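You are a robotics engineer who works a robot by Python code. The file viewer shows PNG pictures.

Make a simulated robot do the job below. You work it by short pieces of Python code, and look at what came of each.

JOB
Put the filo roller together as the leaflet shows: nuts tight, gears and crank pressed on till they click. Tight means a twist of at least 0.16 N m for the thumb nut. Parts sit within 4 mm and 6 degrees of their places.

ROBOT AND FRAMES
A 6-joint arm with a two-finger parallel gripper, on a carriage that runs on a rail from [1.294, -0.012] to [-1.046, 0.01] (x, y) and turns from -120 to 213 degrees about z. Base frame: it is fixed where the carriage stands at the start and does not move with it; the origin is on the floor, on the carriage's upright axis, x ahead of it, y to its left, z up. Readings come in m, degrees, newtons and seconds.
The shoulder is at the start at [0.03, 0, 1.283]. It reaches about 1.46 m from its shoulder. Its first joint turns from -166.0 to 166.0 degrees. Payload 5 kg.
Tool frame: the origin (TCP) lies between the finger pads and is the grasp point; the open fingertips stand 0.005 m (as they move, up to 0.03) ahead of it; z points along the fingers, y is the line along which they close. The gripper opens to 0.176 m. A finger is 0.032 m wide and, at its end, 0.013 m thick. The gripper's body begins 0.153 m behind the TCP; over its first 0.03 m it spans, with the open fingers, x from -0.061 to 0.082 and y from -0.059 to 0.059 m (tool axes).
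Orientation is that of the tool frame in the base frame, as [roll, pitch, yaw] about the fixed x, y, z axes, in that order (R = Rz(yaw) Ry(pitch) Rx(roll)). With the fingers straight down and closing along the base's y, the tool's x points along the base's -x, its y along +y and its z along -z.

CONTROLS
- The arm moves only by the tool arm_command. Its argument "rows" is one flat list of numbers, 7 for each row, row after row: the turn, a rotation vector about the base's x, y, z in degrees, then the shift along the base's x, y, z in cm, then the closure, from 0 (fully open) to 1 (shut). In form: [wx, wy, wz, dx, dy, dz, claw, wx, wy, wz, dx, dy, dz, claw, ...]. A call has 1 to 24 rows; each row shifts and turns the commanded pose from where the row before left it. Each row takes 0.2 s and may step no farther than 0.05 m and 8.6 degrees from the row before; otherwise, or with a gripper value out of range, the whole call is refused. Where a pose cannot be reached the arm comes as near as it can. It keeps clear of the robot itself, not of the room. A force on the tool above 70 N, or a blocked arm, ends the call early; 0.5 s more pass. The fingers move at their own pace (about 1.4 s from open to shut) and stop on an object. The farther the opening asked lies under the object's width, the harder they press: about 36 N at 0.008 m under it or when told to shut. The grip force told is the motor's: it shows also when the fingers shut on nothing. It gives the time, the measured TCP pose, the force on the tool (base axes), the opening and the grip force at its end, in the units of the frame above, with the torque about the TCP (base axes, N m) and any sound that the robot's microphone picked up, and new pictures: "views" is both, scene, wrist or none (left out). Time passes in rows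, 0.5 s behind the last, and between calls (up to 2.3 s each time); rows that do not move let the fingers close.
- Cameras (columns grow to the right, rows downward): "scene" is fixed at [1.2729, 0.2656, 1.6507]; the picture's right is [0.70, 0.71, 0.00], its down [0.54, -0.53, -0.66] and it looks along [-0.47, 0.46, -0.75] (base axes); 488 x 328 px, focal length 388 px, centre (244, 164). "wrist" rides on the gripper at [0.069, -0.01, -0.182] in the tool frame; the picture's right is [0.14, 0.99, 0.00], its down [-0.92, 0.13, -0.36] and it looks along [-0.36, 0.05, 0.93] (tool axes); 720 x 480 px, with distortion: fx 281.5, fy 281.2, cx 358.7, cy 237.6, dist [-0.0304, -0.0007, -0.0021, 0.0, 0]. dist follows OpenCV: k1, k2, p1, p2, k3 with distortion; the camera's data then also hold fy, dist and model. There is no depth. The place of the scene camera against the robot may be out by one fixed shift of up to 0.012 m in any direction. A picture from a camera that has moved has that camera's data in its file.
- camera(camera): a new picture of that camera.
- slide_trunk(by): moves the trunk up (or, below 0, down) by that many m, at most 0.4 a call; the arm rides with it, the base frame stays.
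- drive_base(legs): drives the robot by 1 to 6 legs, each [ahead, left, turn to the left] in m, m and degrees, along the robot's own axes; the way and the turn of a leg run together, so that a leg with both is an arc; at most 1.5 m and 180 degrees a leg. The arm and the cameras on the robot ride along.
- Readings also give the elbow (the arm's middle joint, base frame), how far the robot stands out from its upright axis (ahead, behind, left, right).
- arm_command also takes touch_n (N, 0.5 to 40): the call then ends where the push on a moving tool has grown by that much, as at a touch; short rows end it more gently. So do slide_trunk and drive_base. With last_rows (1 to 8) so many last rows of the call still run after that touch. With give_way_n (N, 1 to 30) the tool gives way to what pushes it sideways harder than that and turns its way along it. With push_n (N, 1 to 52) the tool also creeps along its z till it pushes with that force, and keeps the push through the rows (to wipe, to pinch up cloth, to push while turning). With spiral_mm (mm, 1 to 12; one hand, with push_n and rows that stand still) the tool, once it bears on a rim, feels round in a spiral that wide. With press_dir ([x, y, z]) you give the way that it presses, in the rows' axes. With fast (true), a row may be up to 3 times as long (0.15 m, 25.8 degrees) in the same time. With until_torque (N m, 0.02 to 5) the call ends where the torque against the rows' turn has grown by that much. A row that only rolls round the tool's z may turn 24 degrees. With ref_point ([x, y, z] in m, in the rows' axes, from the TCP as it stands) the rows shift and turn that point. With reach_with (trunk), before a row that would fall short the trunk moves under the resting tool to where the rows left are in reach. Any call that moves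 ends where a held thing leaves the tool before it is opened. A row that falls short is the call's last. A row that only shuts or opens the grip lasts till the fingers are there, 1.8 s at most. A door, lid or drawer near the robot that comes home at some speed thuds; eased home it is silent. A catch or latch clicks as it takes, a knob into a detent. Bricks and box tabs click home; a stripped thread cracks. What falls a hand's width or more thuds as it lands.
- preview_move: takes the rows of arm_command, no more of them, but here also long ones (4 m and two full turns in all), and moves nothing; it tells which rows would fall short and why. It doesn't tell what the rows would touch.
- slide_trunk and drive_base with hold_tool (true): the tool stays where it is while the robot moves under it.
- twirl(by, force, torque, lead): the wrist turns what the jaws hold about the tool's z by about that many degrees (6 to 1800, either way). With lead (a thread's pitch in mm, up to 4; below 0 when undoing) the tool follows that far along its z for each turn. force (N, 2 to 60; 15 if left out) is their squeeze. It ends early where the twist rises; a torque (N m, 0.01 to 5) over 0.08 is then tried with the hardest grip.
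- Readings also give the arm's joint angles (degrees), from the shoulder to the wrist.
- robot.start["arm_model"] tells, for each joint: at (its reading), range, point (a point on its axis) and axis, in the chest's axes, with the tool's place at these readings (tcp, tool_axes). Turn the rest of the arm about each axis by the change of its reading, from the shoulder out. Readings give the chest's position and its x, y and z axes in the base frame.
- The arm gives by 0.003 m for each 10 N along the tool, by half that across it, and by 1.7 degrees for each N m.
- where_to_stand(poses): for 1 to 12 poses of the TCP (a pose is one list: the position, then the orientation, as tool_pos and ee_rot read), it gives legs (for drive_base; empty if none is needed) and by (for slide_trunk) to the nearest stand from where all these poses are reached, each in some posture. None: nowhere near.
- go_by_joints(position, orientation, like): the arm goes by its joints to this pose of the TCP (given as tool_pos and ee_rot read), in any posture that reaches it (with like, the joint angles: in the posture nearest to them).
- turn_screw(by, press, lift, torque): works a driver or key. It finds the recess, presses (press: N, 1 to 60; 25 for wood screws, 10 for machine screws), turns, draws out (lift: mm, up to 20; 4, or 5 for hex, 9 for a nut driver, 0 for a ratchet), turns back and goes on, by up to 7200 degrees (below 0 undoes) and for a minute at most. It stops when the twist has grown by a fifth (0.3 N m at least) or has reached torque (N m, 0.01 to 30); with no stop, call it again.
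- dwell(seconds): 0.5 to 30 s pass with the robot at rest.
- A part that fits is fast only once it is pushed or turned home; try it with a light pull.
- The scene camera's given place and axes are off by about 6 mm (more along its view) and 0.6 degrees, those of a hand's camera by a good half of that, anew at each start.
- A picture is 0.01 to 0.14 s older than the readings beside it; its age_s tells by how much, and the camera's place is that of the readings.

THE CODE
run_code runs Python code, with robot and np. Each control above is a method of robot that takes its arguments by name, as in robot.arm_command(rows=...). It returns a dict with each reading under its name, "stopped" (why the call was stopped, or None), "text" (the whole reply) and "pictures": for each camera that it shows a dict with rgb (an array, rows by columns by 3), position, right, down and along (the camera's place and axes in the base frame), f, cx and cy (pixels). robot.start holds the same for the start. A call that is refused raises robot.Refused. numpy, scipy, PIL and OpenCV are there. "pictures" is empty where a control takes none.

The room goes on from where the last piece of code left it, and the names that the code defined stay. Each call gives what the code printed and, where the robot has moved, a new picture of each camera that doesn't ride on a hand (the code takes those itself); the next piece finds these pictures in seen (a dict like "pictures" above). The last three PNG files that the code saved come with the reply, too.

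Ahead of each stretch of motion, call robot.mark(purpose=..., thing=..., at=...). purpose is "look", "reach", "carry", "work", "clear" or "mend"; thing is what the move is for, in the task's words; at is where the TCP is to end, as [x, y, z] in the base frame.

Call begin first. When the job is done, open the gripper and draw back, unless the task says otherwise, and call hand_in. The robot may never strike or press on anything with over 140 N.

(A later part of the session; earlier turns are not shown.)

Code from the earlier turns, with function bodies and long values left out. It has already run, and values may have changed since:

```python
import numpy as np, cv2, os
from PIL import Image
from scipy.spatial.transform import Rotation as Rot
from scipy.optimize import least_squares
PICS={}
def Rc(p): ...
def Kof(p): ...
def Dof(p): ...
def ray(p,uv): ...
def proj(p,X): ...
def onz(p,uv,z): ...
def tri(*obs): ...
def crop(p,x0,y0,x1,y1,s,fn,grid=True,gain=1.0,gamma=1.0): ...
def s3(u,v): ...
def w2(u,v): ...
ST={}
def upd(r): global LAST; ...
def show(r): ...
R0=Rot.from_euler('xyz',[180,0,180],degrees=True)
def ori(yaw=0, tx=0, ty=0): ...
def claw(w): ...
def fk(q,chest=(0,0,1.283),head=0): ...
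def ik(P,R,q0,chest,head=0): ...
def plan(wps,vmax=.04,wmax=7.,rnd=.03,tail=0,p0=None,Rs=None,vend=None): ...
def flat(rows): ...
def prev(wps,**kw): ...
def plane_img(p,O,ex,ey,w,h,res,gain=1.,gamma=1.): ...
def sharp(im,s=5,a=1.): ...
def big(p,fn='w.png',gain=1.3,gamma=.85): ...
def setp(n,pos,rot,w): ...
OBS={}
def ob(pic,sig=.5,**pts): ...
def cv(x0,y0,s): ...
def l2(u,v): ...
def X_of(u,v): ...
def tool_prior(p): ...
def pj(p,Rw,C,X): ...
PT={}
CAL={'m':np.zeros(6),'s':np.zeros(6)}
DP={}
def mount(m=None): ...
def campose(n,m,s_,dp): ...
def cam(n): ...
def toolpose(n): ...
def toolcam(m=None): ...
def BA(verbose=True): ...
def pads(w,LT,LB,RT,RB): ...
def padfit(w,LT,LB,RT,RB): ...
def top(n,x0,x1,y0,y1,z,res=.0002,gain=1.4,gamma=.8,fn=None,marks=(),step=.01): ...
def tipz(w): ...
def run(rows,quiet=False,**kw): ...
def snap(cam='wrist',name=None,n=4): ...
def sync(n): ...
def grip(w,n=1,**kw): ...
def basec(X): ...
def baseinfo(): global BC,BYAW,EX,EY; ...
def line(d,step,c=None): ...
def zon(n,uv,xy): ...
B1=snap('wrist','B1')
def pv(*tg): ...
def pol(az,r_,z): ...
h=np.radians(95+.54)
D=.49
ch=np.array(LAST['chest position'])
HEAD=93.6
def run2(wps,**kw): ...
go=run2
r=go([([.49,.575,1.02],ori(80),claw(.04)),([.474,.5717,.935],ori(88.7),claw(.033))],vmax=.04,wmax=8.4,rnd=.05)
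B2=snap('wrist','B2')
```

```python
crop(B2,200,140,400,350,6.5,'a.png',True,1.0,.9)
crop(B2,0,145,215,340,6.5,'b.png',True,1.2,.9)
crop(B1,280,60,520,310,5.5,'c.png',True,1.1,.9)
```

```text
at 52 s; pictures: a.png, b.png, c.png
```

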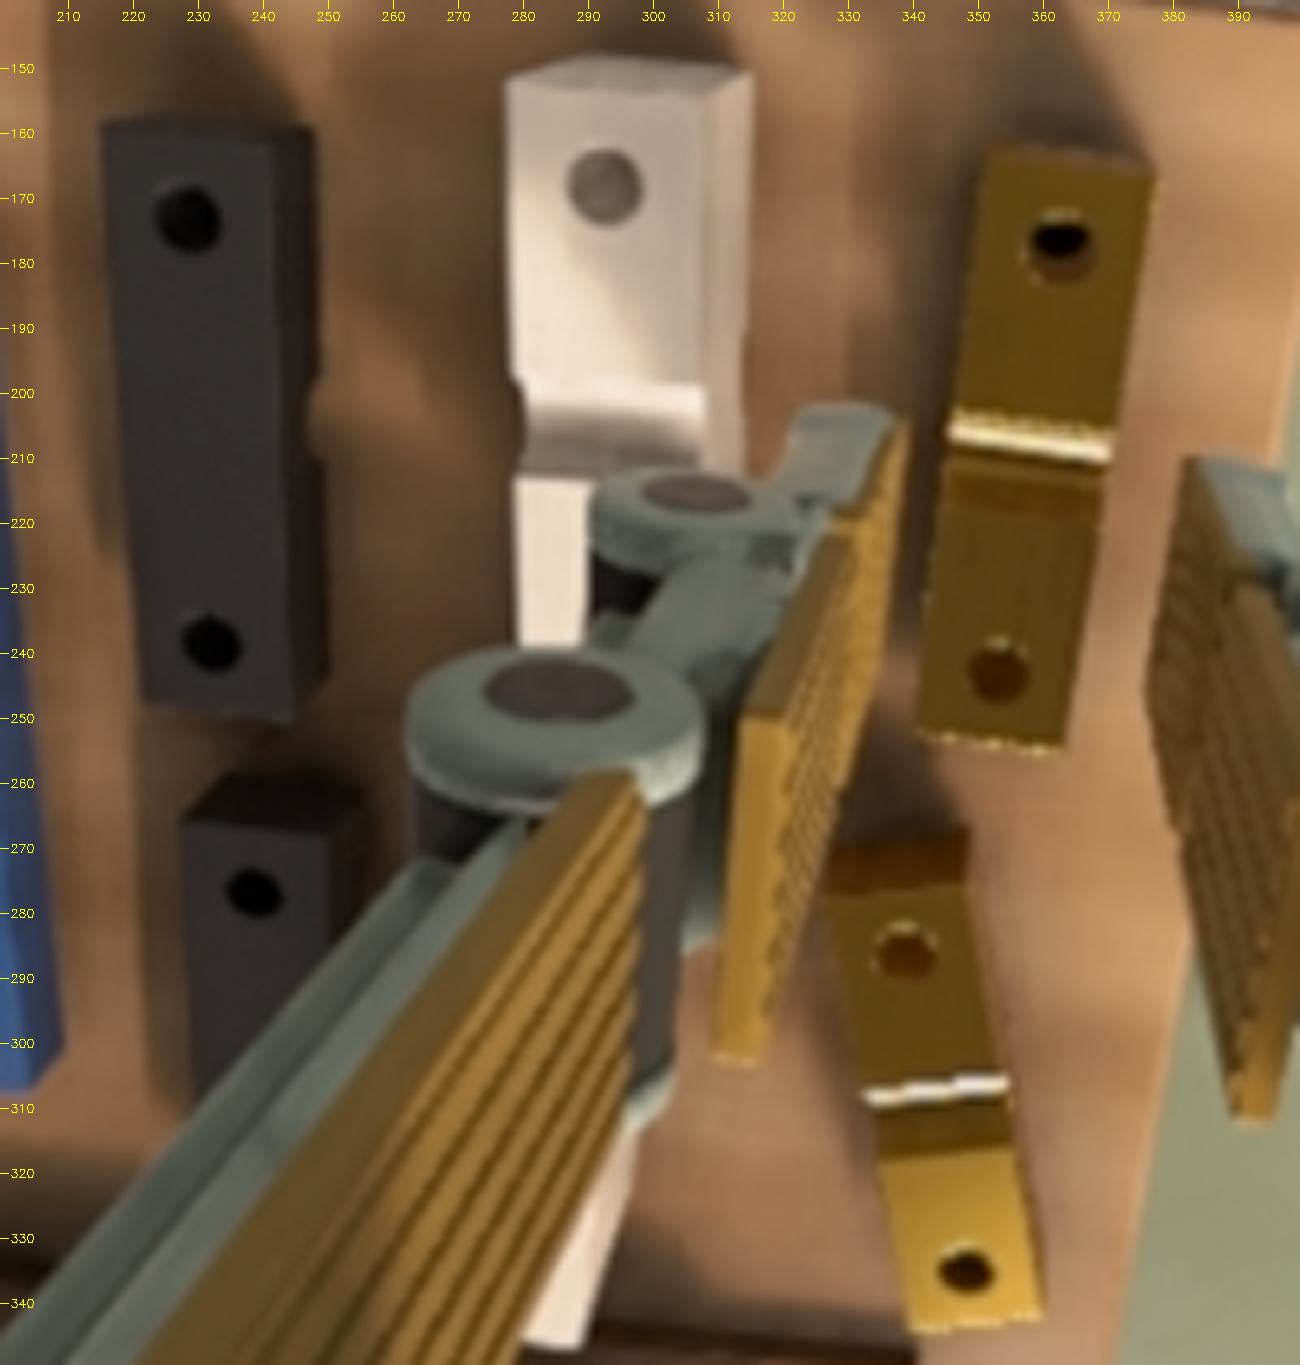

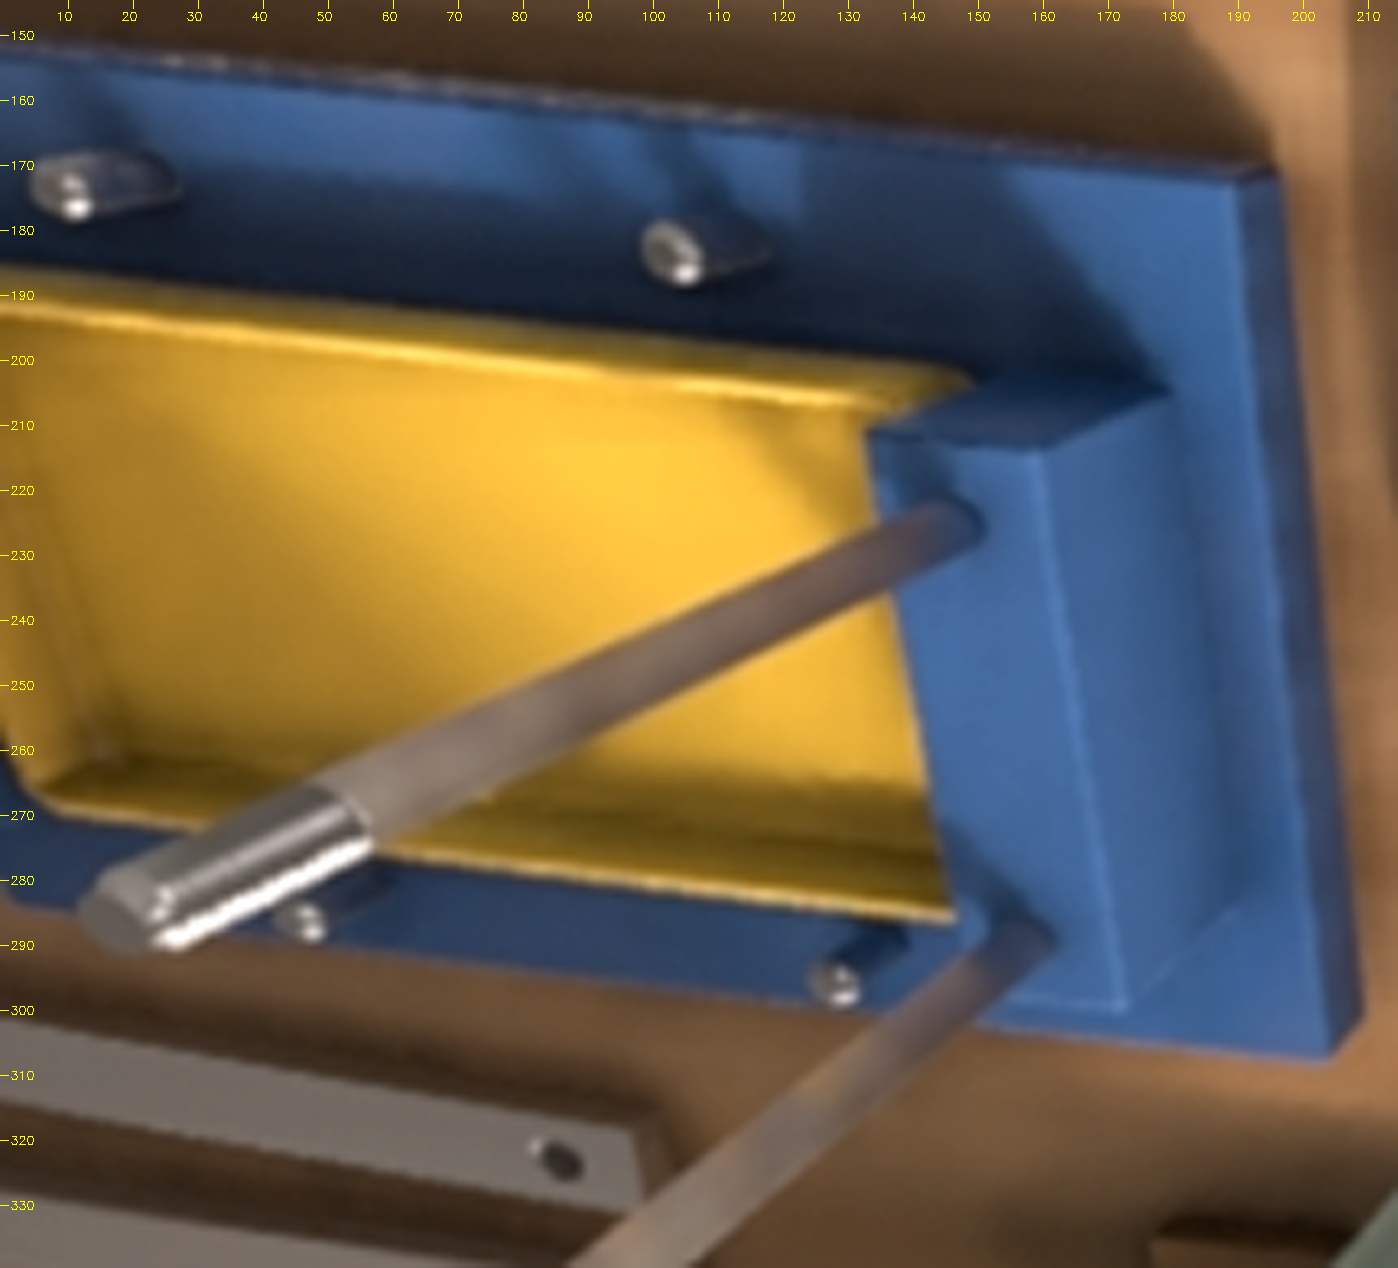

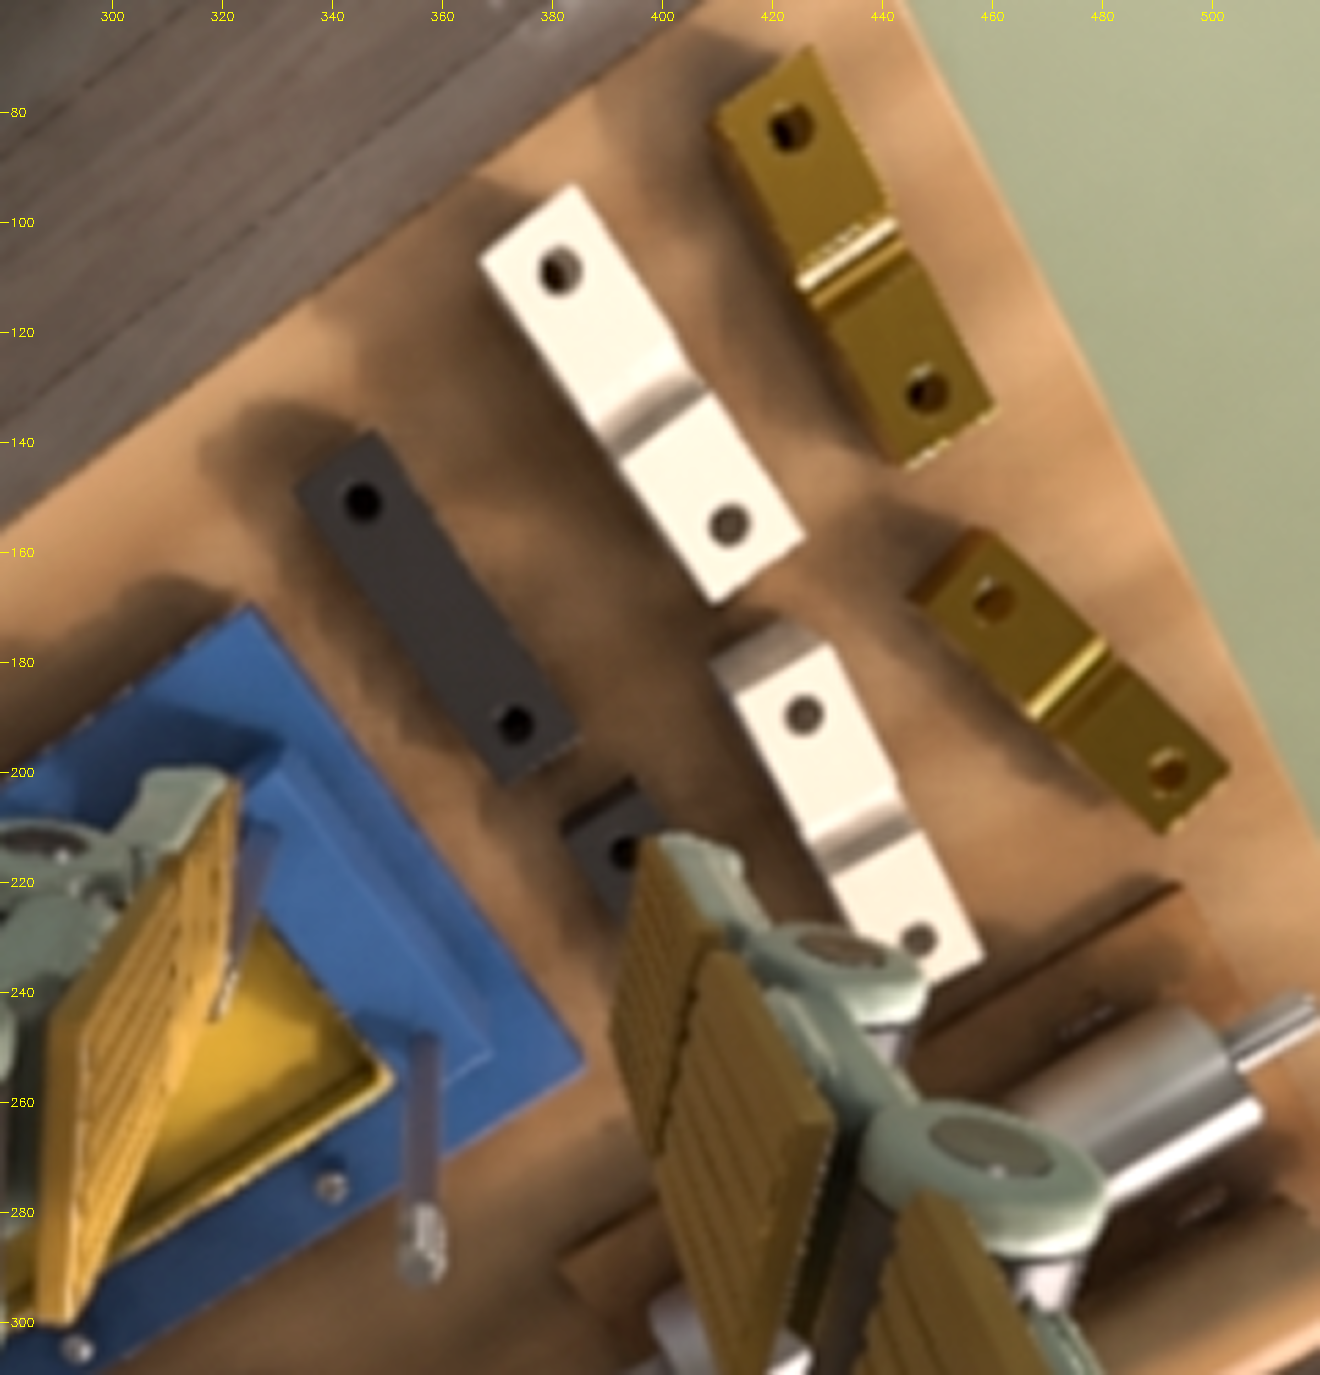

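```python
import time
a=cv(200,140,6.5);b=cv(0,145,6.5);c=cv(280,60,5.5)
ob('B2',.5,cA0=a(188,220),cA1=a(212,645),cB0=a(255,893),wA0=a(605,187),bA0=a(1060,248),bA1=a(998,672),bB0=a(906,952),bB1=a(966,1268),baseFL=b(1238,180),baseBL=b(1330,1062),tipFL=b(113,922),pinFL=b(664,252),pinFR=b(50,188),pinBL=b(828,982),pinBR=b(294,918),sA0=b(558,1159))
ob('B2',1.,footFL=b(952,522),footBL=b(1027,938))
ob('B1',.5,bA0=c(791,126),bA1=c(927,391),bB0=c(993,599),bB1=c(1167,773),wA0=c(560,271),wA1=c(729,525),wB0=c(803,715),wB1=c(918,940),cA0=c(363,501),cA1=c(516,724),baseBL=c(585,1068),pinBL=c(331,1189),pinBR=c(76,1352),tipBL=c(421,1268),red=w2(408,593),purple=w2(241,640))
t0=time.time();BA();baseinfo();print(time.time()-t0)
def blk(k):
    p0,p1=PT[k+'0'],PT[k+'1'];d=p1-p0;return (p0+p1)/2,np.degrees(np.arctan2(d[1],d[0])),np.linalg.norm(d[:2])
for k in('bA','bB','wA','wB','cA','cB'): c_,y_,l_=blk(k);print(k,(c_*1e3).round(1),round(y_,2),round(l_*1e3,1))
def tpr(n): return (toolpose(n)[0]*1e3).round(1),(toolpose(n)[1]*R0.inv()).as_euler('zxy',degrees=True).round(2)
print(tpr('B2'))
print('table',zon('B2',b(1366,1015),PT['baseBL']),zon('B2',b(1281,170),PT['baseFL']))
```

```text
mount mm [ 4.5  1.4 -4.5] [0.4 0.3 0.5] deg [ 0.17 -0.01  0.05] [0.06 0.06 0.06]
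scene [-5.7 -4.  -1.2] [-0.71 -0.54 -0.01]
B1 16 rms 0.25 [0.1 0.3 0.3] [ 0.01 -0.    0.  ] []
B2 18 rms 0.35 [-0.1  0.1 -0. ] [ 0.02 -0.03  0.04] []
L1 21 rms 0.04 [-0.4 -0.1 -0.3] [-0.    0.02 -0.  ] []
L2 26 rms 0.26 [ 0.1 -1.   0.2] [-0.03 -0.01 -0.01] []
S0 37 rms 0.50   [('tipFL', 1.5)]
T1 33 rms 0.21 [ 0.3  0.6 -0.4] [ 0.01 -0.    0.  ] []
T2 12 rms 0.33 [-0.3 -0.   0.3] [ 0.   -0.01 -0.03] []
T4 16 rms 0.31 [ 0.  -0.4 -0.5] [-0.03  0.06  0.01] []
T6 15 rms 0.39 [ 0.3  0.1 -0.1] [ 0.03 -0.02 -0.03] []
W0 70 rms 0.34 [-0.   0.3  0.3] [ 0.03 -0.    0.03] [('footFL', 1.4)]
base [748.6 629.5 999.5] yaw 0.42 pitch 190.69310295186943 63.9016272201178
6.717379570007324
bA [474.2 572.  868.7] 88.54 63.6
bB [476.2 685.4 867.9] 104.37 65.5
wA [530.3 567.8 889.8] 91.99 63.7
wB [539.3 677.6 889.6] 85.79 63.9
cA [594.5 583.1 864.9] 90.29 64.1
cB [589.8 690.2 865.1] 89.39 64.0
(array([473.8, 572.9, 935.6]), array([88.76,  0.09, -0.09]))
table (np.float64(850.3), np.float64(0.5)) (np.float64(851.3), np.float64(0.4))
at 52 s; pictures: none, as the robot has not moved
```

```python
S2=snap('scene','S2',6)
A=[top(n,.65,.85,.57,.69,.879,res=.0003,gain=1.0,gamma=1,step=.02,marks=[BC+sx*.0805*EX+sy*.0428*EY for sx in(-1,-.5,0,.5,1) for sy in(-1,1)]) for n in('B2','S2')]
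Image.fromarray(np.hstack(A)).save('a.png')
sync('B2')
g=np.array([.4742,.572,.8825])
robot.mark(purpose='reach',thing='brass block',at=list(g))
r=go([(g+[0,0,.03],ori(88.55),claw(.031)),(g,None,None)],vmax=.02,vend=.2)
r=grip(.012)
B3=snap('wrist','B3');crop(B3,250,130,470,330,6,'b.png',True,1.1,.9)
```

```text
t 53.7 stop None pos [0.4751, 0.5705, 0.8823] rot [-179.9, 0.1, -91.3] F [-0.3, -0.1, 0.1] T [0.0, 0.03, 0.02] w 0.0316 g 0.0 J [-31.0, 49.9, 0.0, 118.4, -0.8, 11.7, 36.6]
   | joints allow a turn about the tool's z of: [140.0, -210.0]
   reading-plan mm [ 0.9 -1.5 -0.2] deg [ 0.1  -0.1   0.15] est [474.4 571.6 882.4]
t 54.4 stop None pos [0.4749, 0.5705, 0.8823] rot [-179.8, 0.1, -91.3] F [-0.9, 0.4, 0.7] T [-0.13, -0.03, 0.0] w 0.0236 g 34.9 J [-31.1, 49.9, 0.0, 118.4, -0.9, 11.7, 36.7]
   | mean force: [0.07, 0.0, 0.06]
   | joints allow a turn about the tool's z of: [140.0, -210.0]
   reading-plan mm [ 0.5 -1.1 -0.1] deg [ 0.07 -0.18  0.11] est [474.5 571.3 882.4]
at 54 s; pictures: scene, a.png, b.png
```

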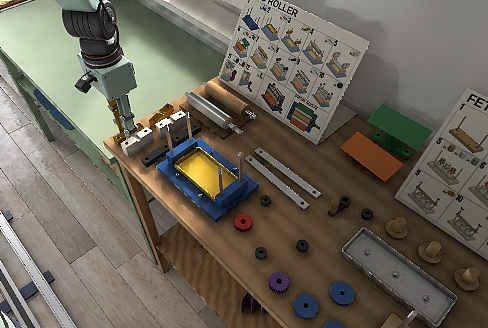

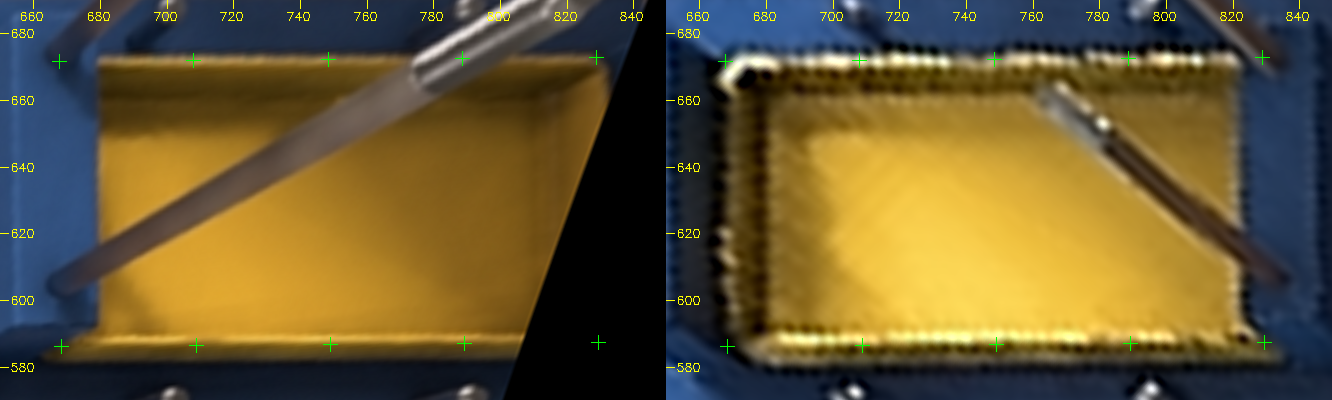

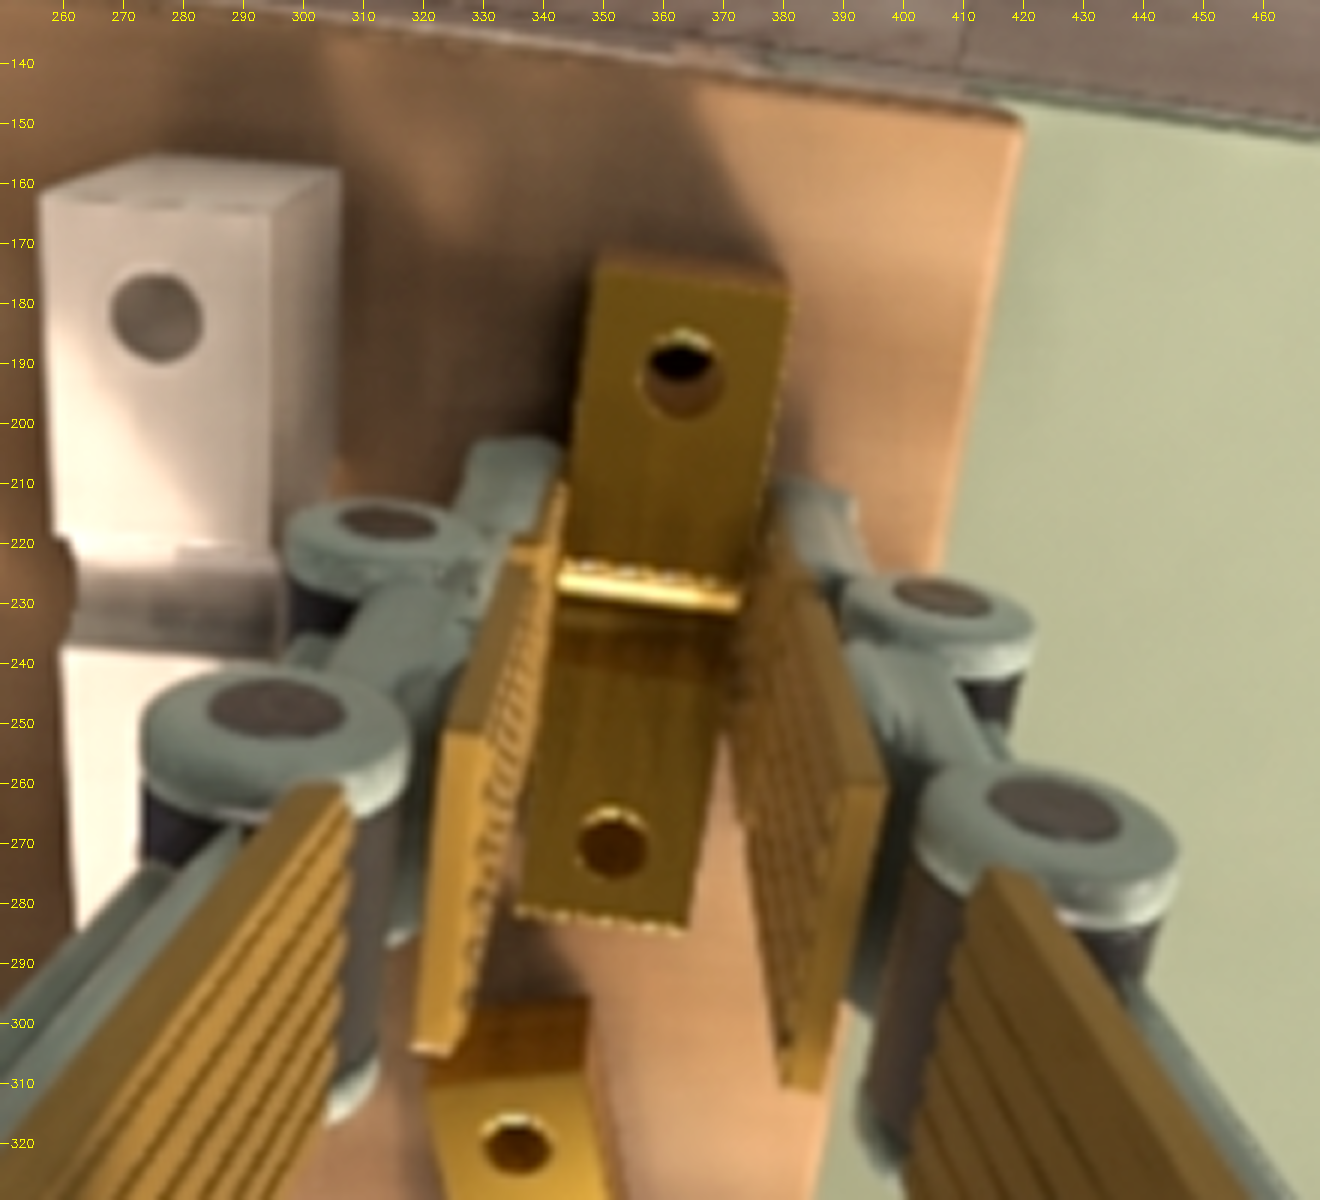

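```python
def intool(uv,z):
    o,d=ray(toolcam(),uv);return o+d*(z-o[2])/d[2]
def held(uv0,uv1,z):
    h0,h1=intool(uv0,z),intool(uv1,z);d=h0-h1
    print('held holes',(h0*1e3).round(1),(h1*1e3).round(1),'len %.1f'%(np.linalg.norm(d)*1e3),'ang %.2f'%np.degrees(np.arctan2(d[1],d[0])));return h0,h1
a=cv(250,130,6)
H=held(a(681,374),a(613,843),.0141)
GONE={'bA0','bA1'}
def track(n,half=.0075,srch=.003,res=.0003,thr=.9,verbose=True,skip=()):
    """match known level landmarks in picture n"""
    c=cam(n);got={};cams={}
    for k,X in PT.items():
        if k.startswith(('lf','tray','foot','ped')) or k in GONE or k in skip: continue
        uv=proj(c,X)
        if np.dot(X-c['position'],c['along'])<.03 or not(12<uv[0]<708 and 12<uv[1]<350+uv[0]*.08): continue
        v=(X-c['position']);v/=np.linalg.norm(v);cand=[]
        for (m,kk),o in OBS.items():
            if kk==k and m!=n and m[0]!='S' and o[2]<=.6:
                if m not in cams: cams[m]=cam(m)
                u=X-cams[m]['position'];dd=np.linalg.norm(u);cand.append((np.degrees(np.arccos(np.clip(np.dot(u/dd,v),-1,1)))+40*dd,m))
        best=None
        for sc,m in sorted(cand)[:3]:
            if k.startswith(('tip','pin')) and sc>25: continue
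            Xr=onz(cams[m],OBS[(m,k)][:2],X[2]);h=half if not k.startswith(('tip','pin')) else .005
            T=plane_img(cams[m],Xr+[-h,h,0],[1,0,0],[0,-1,0],2*h,2*h,res);I=plane_img(c,X+[-h-srch,h+srch,0],[1,0,0],[0,-1,0],2*(h+srch),2*(h+srch),res)
            M=cv2.matchTemplate(I,T,cv2.TM_CCOEFF_NORMED);_,mx,_,(i,j)=cv2.minMaxLoc(M)
            if mx>thr and 0<i<M.shape[1]-1 and 0<j<M.shape[0]-1 and(best is None or mx>best[0]):
                di=.5*(M[j,i-1]-M[j,i+1])/(M[j,i-1]-2*mx+M[j,i+1]);dj=.5*(M[j-1,i]-M[j+1,i])/(M[j-1,i]-2*mx+M[j+1,i])
                best=(mx,np.array([(i+di)*res-srch,srch-(j+dj)*res,0]))
        if best: got[k]=proj(c,X+best[1]);OBS[(n,k)]=(*got[k],.7)
    locate(n,verbose)
def locate(n,verbose=True):
    ks=[k for m,k in OBS if m==n and k in PT]
    if ks:
        X=np.array([PT[k] for k in ks]);o=np.array([OBS[(n,k)] for k in ks])
        def f(d):
            Rw,C=campose(n,CAL['m'],CAL['s'],d);e=(pj(PICS[n],Rw,C,X)-o[:,:2])/o[:,2:];return np.r_[(e/(1+(e/1.5)**2)**.25).ravel(),d[:3]/.0006,d[3:]/.0012]
        DP[n]=least_squares(f,np.zeros(6),x_scale=.001).x
        e=np.linalg.norm(np.atleast_2d(proj(cam(n),X))-o[:,:2],axis=1)
        if verbose: print(n,'marks',{k:round(float(v),1) for k,v in zip(ks,e)},'dp',(DP[n][:3]*1e3).round(1))
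    if verbose: print(n,'tool',*tpr(n))
def aim(H,t0,t1,R):
    """TCP xy and orientation that put held holes H over targets t0,t1"""
    d=R.apply(H[1]-H[0]);e=np.array(t1)-np.array(t0);dy=np.degrees(np.arctan2(e[1],e[0])-np.arctan2(d[1],d[0]));dy=(dy+180)%360-180
    R=Rot.from_euler('z',dy,degrees=True)*R;return (np.array(t0)+t1)/2-R.apply((H[0]+H[1])/2),R
track('B3')
P,R=aim(H,PT['tipFL'],PT['tipBL'],ori(90));P[2]=1.040;print(P,(R*R0.inv()).as_euler('zxy',degrees=True))
sync('B3')
robot.mark(purpose='carry',thing='brass block',at=list(P))
r=go([([.476,.573,.96],None,None),([.57,.61,1.06],R,None),([P[0],P[1],1.056],None,None),(P,None,None)],vmax=.035,rnd=.04,vend=.25)
B4=snap('wrist','B4');track('B4');big(B4,gain=1.1)
```

```text
held holes [31.2 -0.2 14.1] [-32.5  -0.1  14.1] len 63.7 ang -0.07
B3 marks {'baseBL': 0.2, 'baseFL': 3.2, 'pinBL': 0.5, 'pinFL': 0.2, 'cA0': 0.2, 'cA1': 0.3, 'cB0': 0.2, 'bB1': 0.2, 'wA0': 0.4} dp [ 0.2 -0.3 -0.1]
B3 tool [474.9 571.4 882.3] [88.69  0.11 -0.13]
[0.65308739 0.62811341 1.04      ] [90.44698684  0.          0.        ]
t 57.2 stop None pos [0.6526, 0.6271, 1.0398] rot [-179.9, -0.2, -89.6] F [0.1, 0.4, -3.0] T [0.0, -0.04, -0.01] w 0.0236 g 35.7 J [-14.6, 35.3, 0.0, 121.5, -0.1, 23.5, 17.9]
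   | joints allow a turn about the tool's z of: [150.0, -190.0]
   reading-plan mm [-0.5 -1.  -0.2] deg [-0.2  -0.1  -0.05] est [ 653.   627.9 1040. ]
B4 marks {'baseBR': 0.2, 'baseFL': 1.0, 'baseFR': 0.8, 'crank': 0.1, 'nutB': 0.3, 'purple': 0.4, 'red': 0.2, 'sA0': 0.1, 'sB0': 0.3, 'sB1': 0.4, 'cA0': 0.3, 'cA1': 0.0, 'cB0': 0.2, 'sA1': 0.4, 'wA0': 0.1, 'wA1': 0.2, 'wB0': 0.1} dp [ 0.4 -0.   0.3]
B4 tool [ 653.6  628.2 1040. ] [ 9.033e+01 -1.800e-01 -7.000e-02]
at 57 s; pictures: scene, w.png
```

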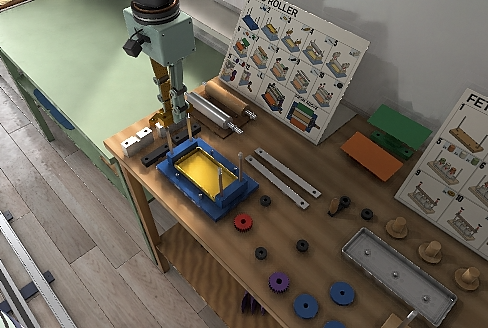

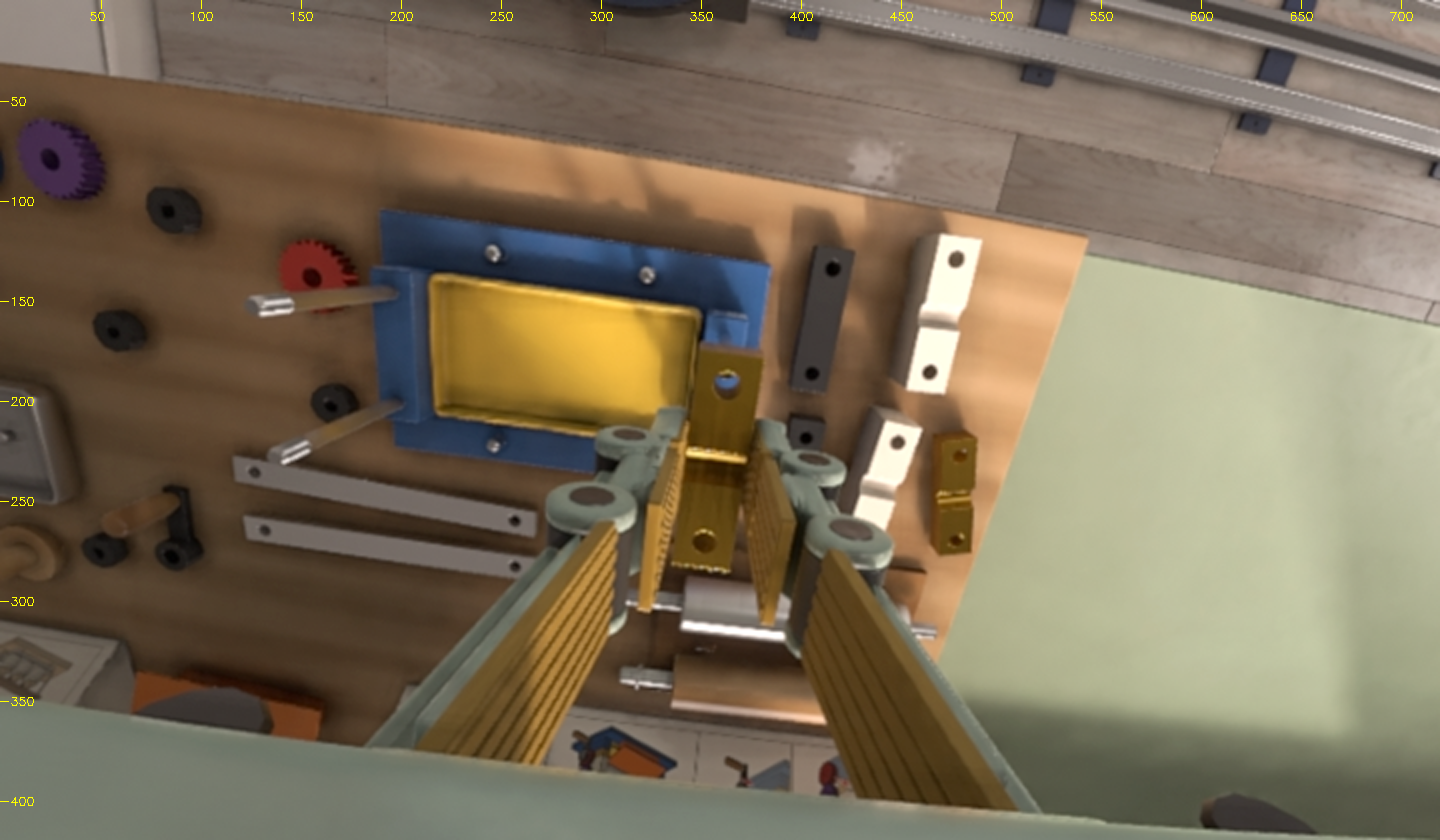

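```python
def rowto(P,R,n=1):
    d=(np.array(P)-ST['p'])/n;w=np.degrees((R*ST['R'].inv()).as_rotvec())/n;return [[*w,*(d*100),ST['claw']]]*n
def seat(P,R,zin,zend,touch=6,over=.006):
    """from the hover: onto the axis, slowly through the entry, then down to the seat"""
    z0=min(ST['p'][2],zin+.003);rows=rowto([P[0],P[1],z0],R,max(1,int(np.ceil((ST['p'][2]-z0)/.004))))
    z1=max(zin-.005,zend+.004);rows+=line([0,0,z1-z0],.002)
    if z1>zend+.0041:
        n=24-len(rows)-5;rows+=line([0,0,zend+.004-z1],max(.005,(z1-zend-.004)/n+1e-6))
    rows+=line([0,0,-.004-over],.002)
    return run(rows,touch_n=touch)
sync('B4')
robot.mark(purpose='carry',thing='brass block',at=[P[0],P[1],.930])
r=seat(P,R,1.0325,.930)
B5=snap('wrist','B5');track('B5');big(B5,gain=1.1)
```

```text
t 59.8 stop stopped in row 9: the force on the tool changed by as much as was asked; the commanded pose now lies on the row's line, as far along as the tool got pos [0.6523, 0.6274, 1.0166] rot [179.6, 0.2, -89.7] F [0.1, -0.6, -2.2] T [0.01, 0.03, -0.01] w 0.0236 g 35.2 J [-14.6, 37.1, 0.0, 122.2, 0.7, 20.5, 17.1]
   | joints allow a turn about the tool's z of: [150.0, -190.0]
   | stopped in row 9: the force on the tool changed by as much as was asked; the commanded pose now lies on the row's line, as far along as the tool got
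   reading-plan mm [-0.8 -0.7 92.6] deg [ 0.2   0.4  -0.15] est [ 652.3  627.4 1016.6]
B5 marks {'baseBR': 0.2, 'baseFL': 1.0, 'baseFR': 0.2, 'crank': 0.3, 'nutB': 0.8, 'pinFL': 0.1, 'red': 0.1, 'sA0': 0.3, 'sB0': 0.3, 'sB1': 0.4, 'cA0': 0.4, 'cA1': 0.2, 'wA0': 0.2, 'wA1': 0.3, 'wB0': 0.1} dp [ 0.9 -0.1  0.5]
B5 tool [ 652.7  628.2 1017. ] [90.29  0.2   0.31]
at 60 s; pictures: scene, w.png
```

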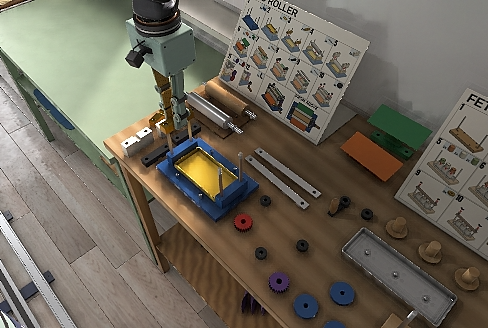

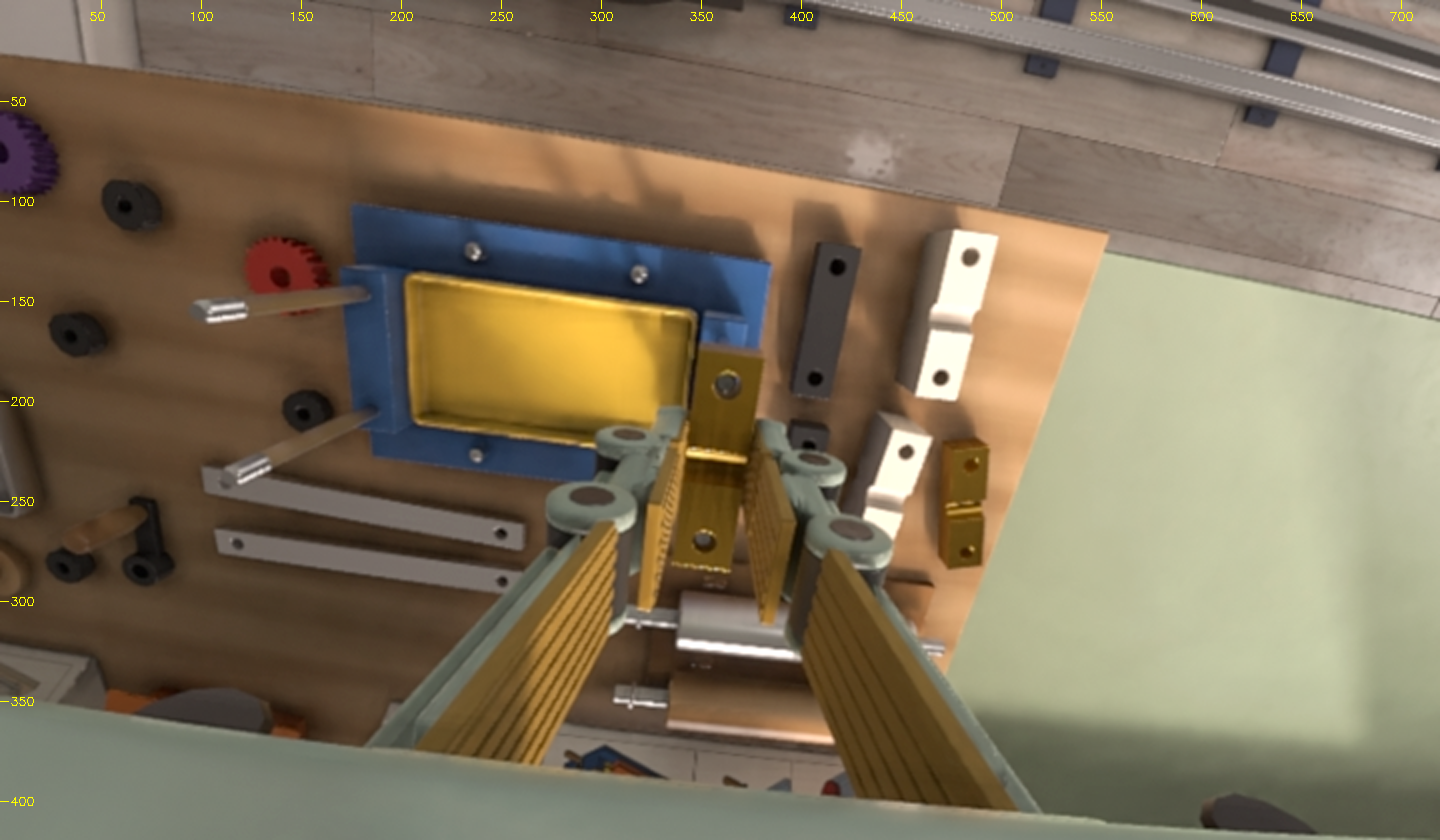

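```python
def holes(n,uvs,fn='a.png',h=16,s=18,gain=1.5,pts=()):
    ims=[]
    for u,v in uvs:
        x0,y0=int(u-h),int(v-h);crop(PICS[n],x0,y0,x0+2*h,y0+2*h,s,'tmp.png',True,gain,.8);im=np.array(Image.open('tmp.png'))
        for X in pts:
            q=proj(cam(n),X);cv2.drawMarker(im,(int((q[0]-x0+.5)*s),int((q[1]-y0+.5)*s)),(0,255,0),cv2.MARKER_CROSS,16,1)
        ims.append(im)
    os.remove('tmp.png');Image.fromarray(np.hstack(ims)).save(fn)
holes('B5',[(363,192),(352,270)],pts=[PT['tipFL'],PT['tipBL']])
holes('B4',[(363,192),(352,270)],'b.png',pts=[PT['tipFL'],PT['tipBL']])
```

```text
at 60 s; pictures: a.png, b.png
```

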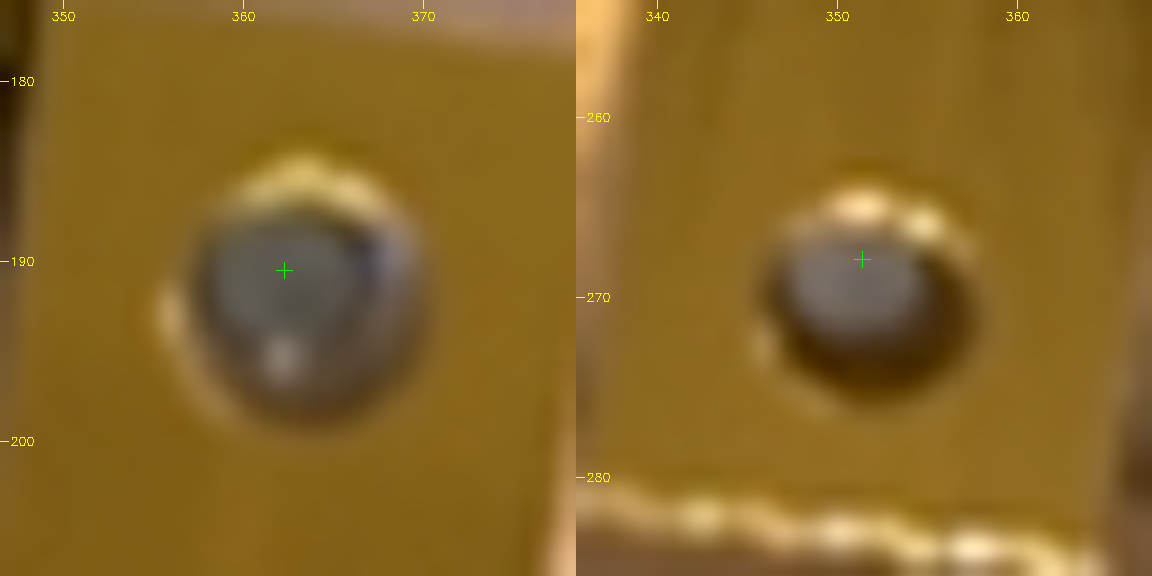

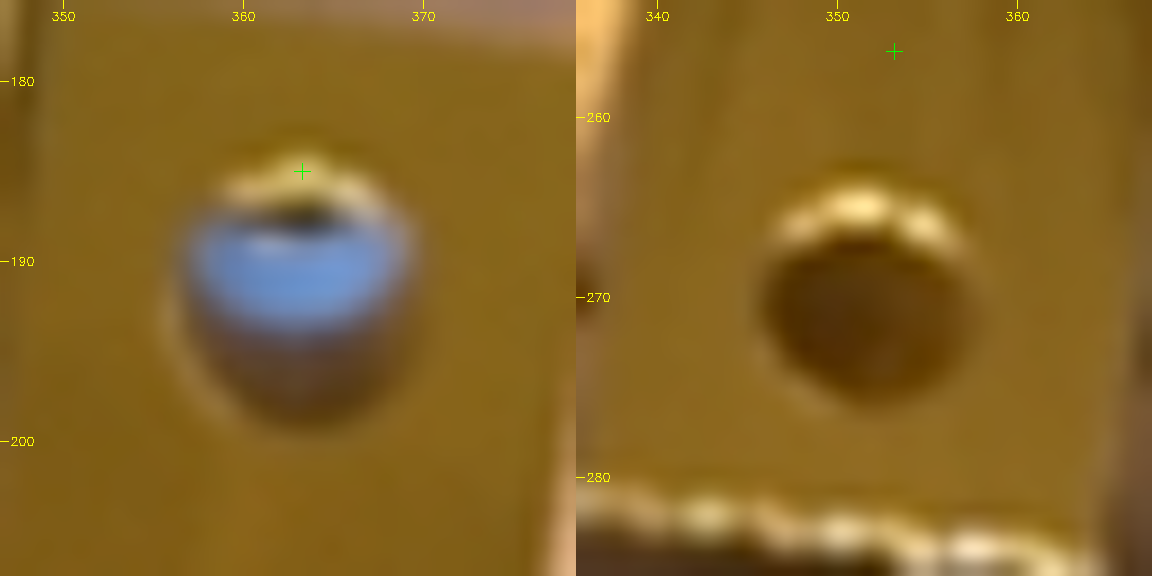

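```python
sync('B5')
rows=rowto([.6532,.6282,1.012],R)+line([0,0,-.078],.005)+line([0,0,-.010],.002)
r=run(rows,touch_n=12)
B6=snap('wrist','B6');track('B6');big(B6,gain=1.1)
```

```text
t 60.8 stop stopped in row 3: the force on the tool changed by as much as was asked; the commanded pose now lies on the row's line, as far along as the tool got pos [0.6528, 0.6288, 1.0166] rot [179.7, 0.1, -89.7] F [-0.6, -0.4, -2.8] T [-0.02, 0.01, -0.02] w 0.0236 g 35.4 J [-14.5, 37.1, 0.0, 122.0, 0.6, 20.8, 17.2]
   | joints allow a turn about the tool's z of: [150.0, -190.0]
   | stopped in row 3: the force on the tool changed by as much as was asked; the commanded pose now lies on the row's line, as far along as the tool got
   reading-plan mm [-0.4  0.6 92.6] deg [ 0.1   0.3  -0.15] est [ 652.8  628.8 1016.6]
B6 marks {'baseBR': 0.2, 'baseFL': 1.1, 'baseFR': 0.3, 'crank': 0.2, 'nutB': 0.8, 'red': 0.1, 'sA0': 0.1, 'sB0': 0.2, 'sB1': 0.3, 'cA0': 0.4, 'cA1': 0.1, 'wA0': 0.3, 'wA1': 0.3, 'wB0': 0.1} dp [ 0.1 -0.1  0.3]
B6 tool [ 653.5  628.3 1017.1] [9.032e+01 4.000e-02 2.400e-01]
at 61 s; pictures: scene, w.png
```

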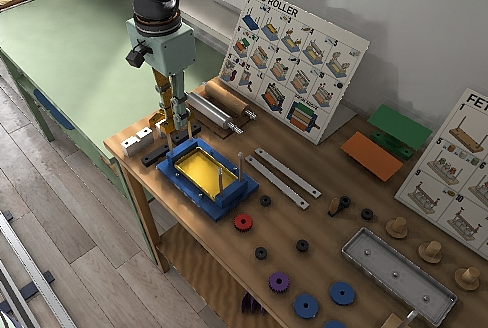

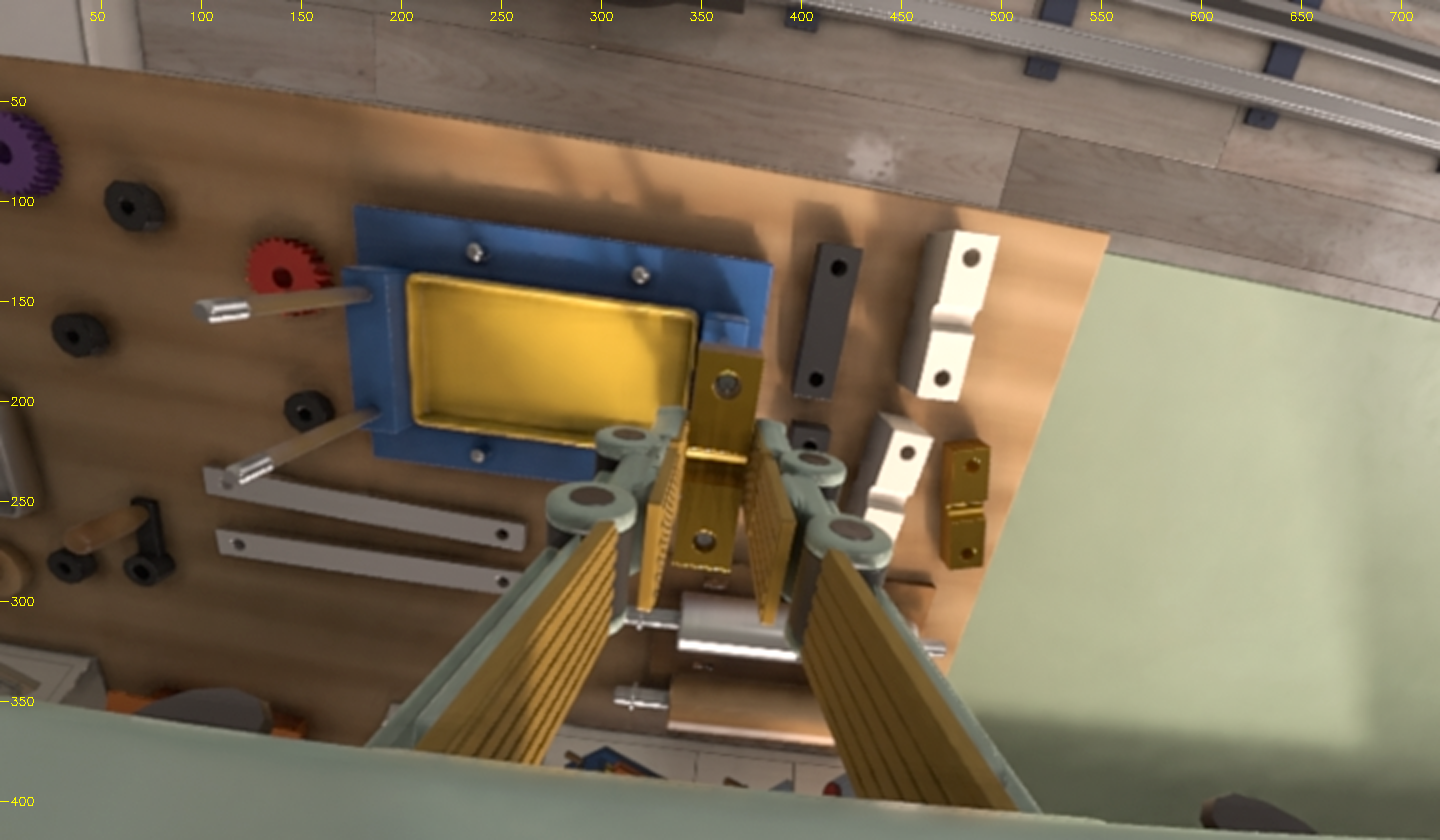

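```python
holes('B6',[(363,192),(352,270)],pts=[PT['tipFL'],PT['tipBL']])
b=cv(0,145,6.5);print('thread end',zon('B2',b(340,817),PT['tipFL']))
S3=snap('scene','S3',6);crop(S3,135,70,215,150,12,'b.png',True,1.1,.8)
crop(B6,85,135,205,255,8,'c.png',True,1.2,.8)
```

```text
thread end (np.float64(980.4), np.float64(0.3))
at 61 s; pictures: a.png, b.png, c.png
```

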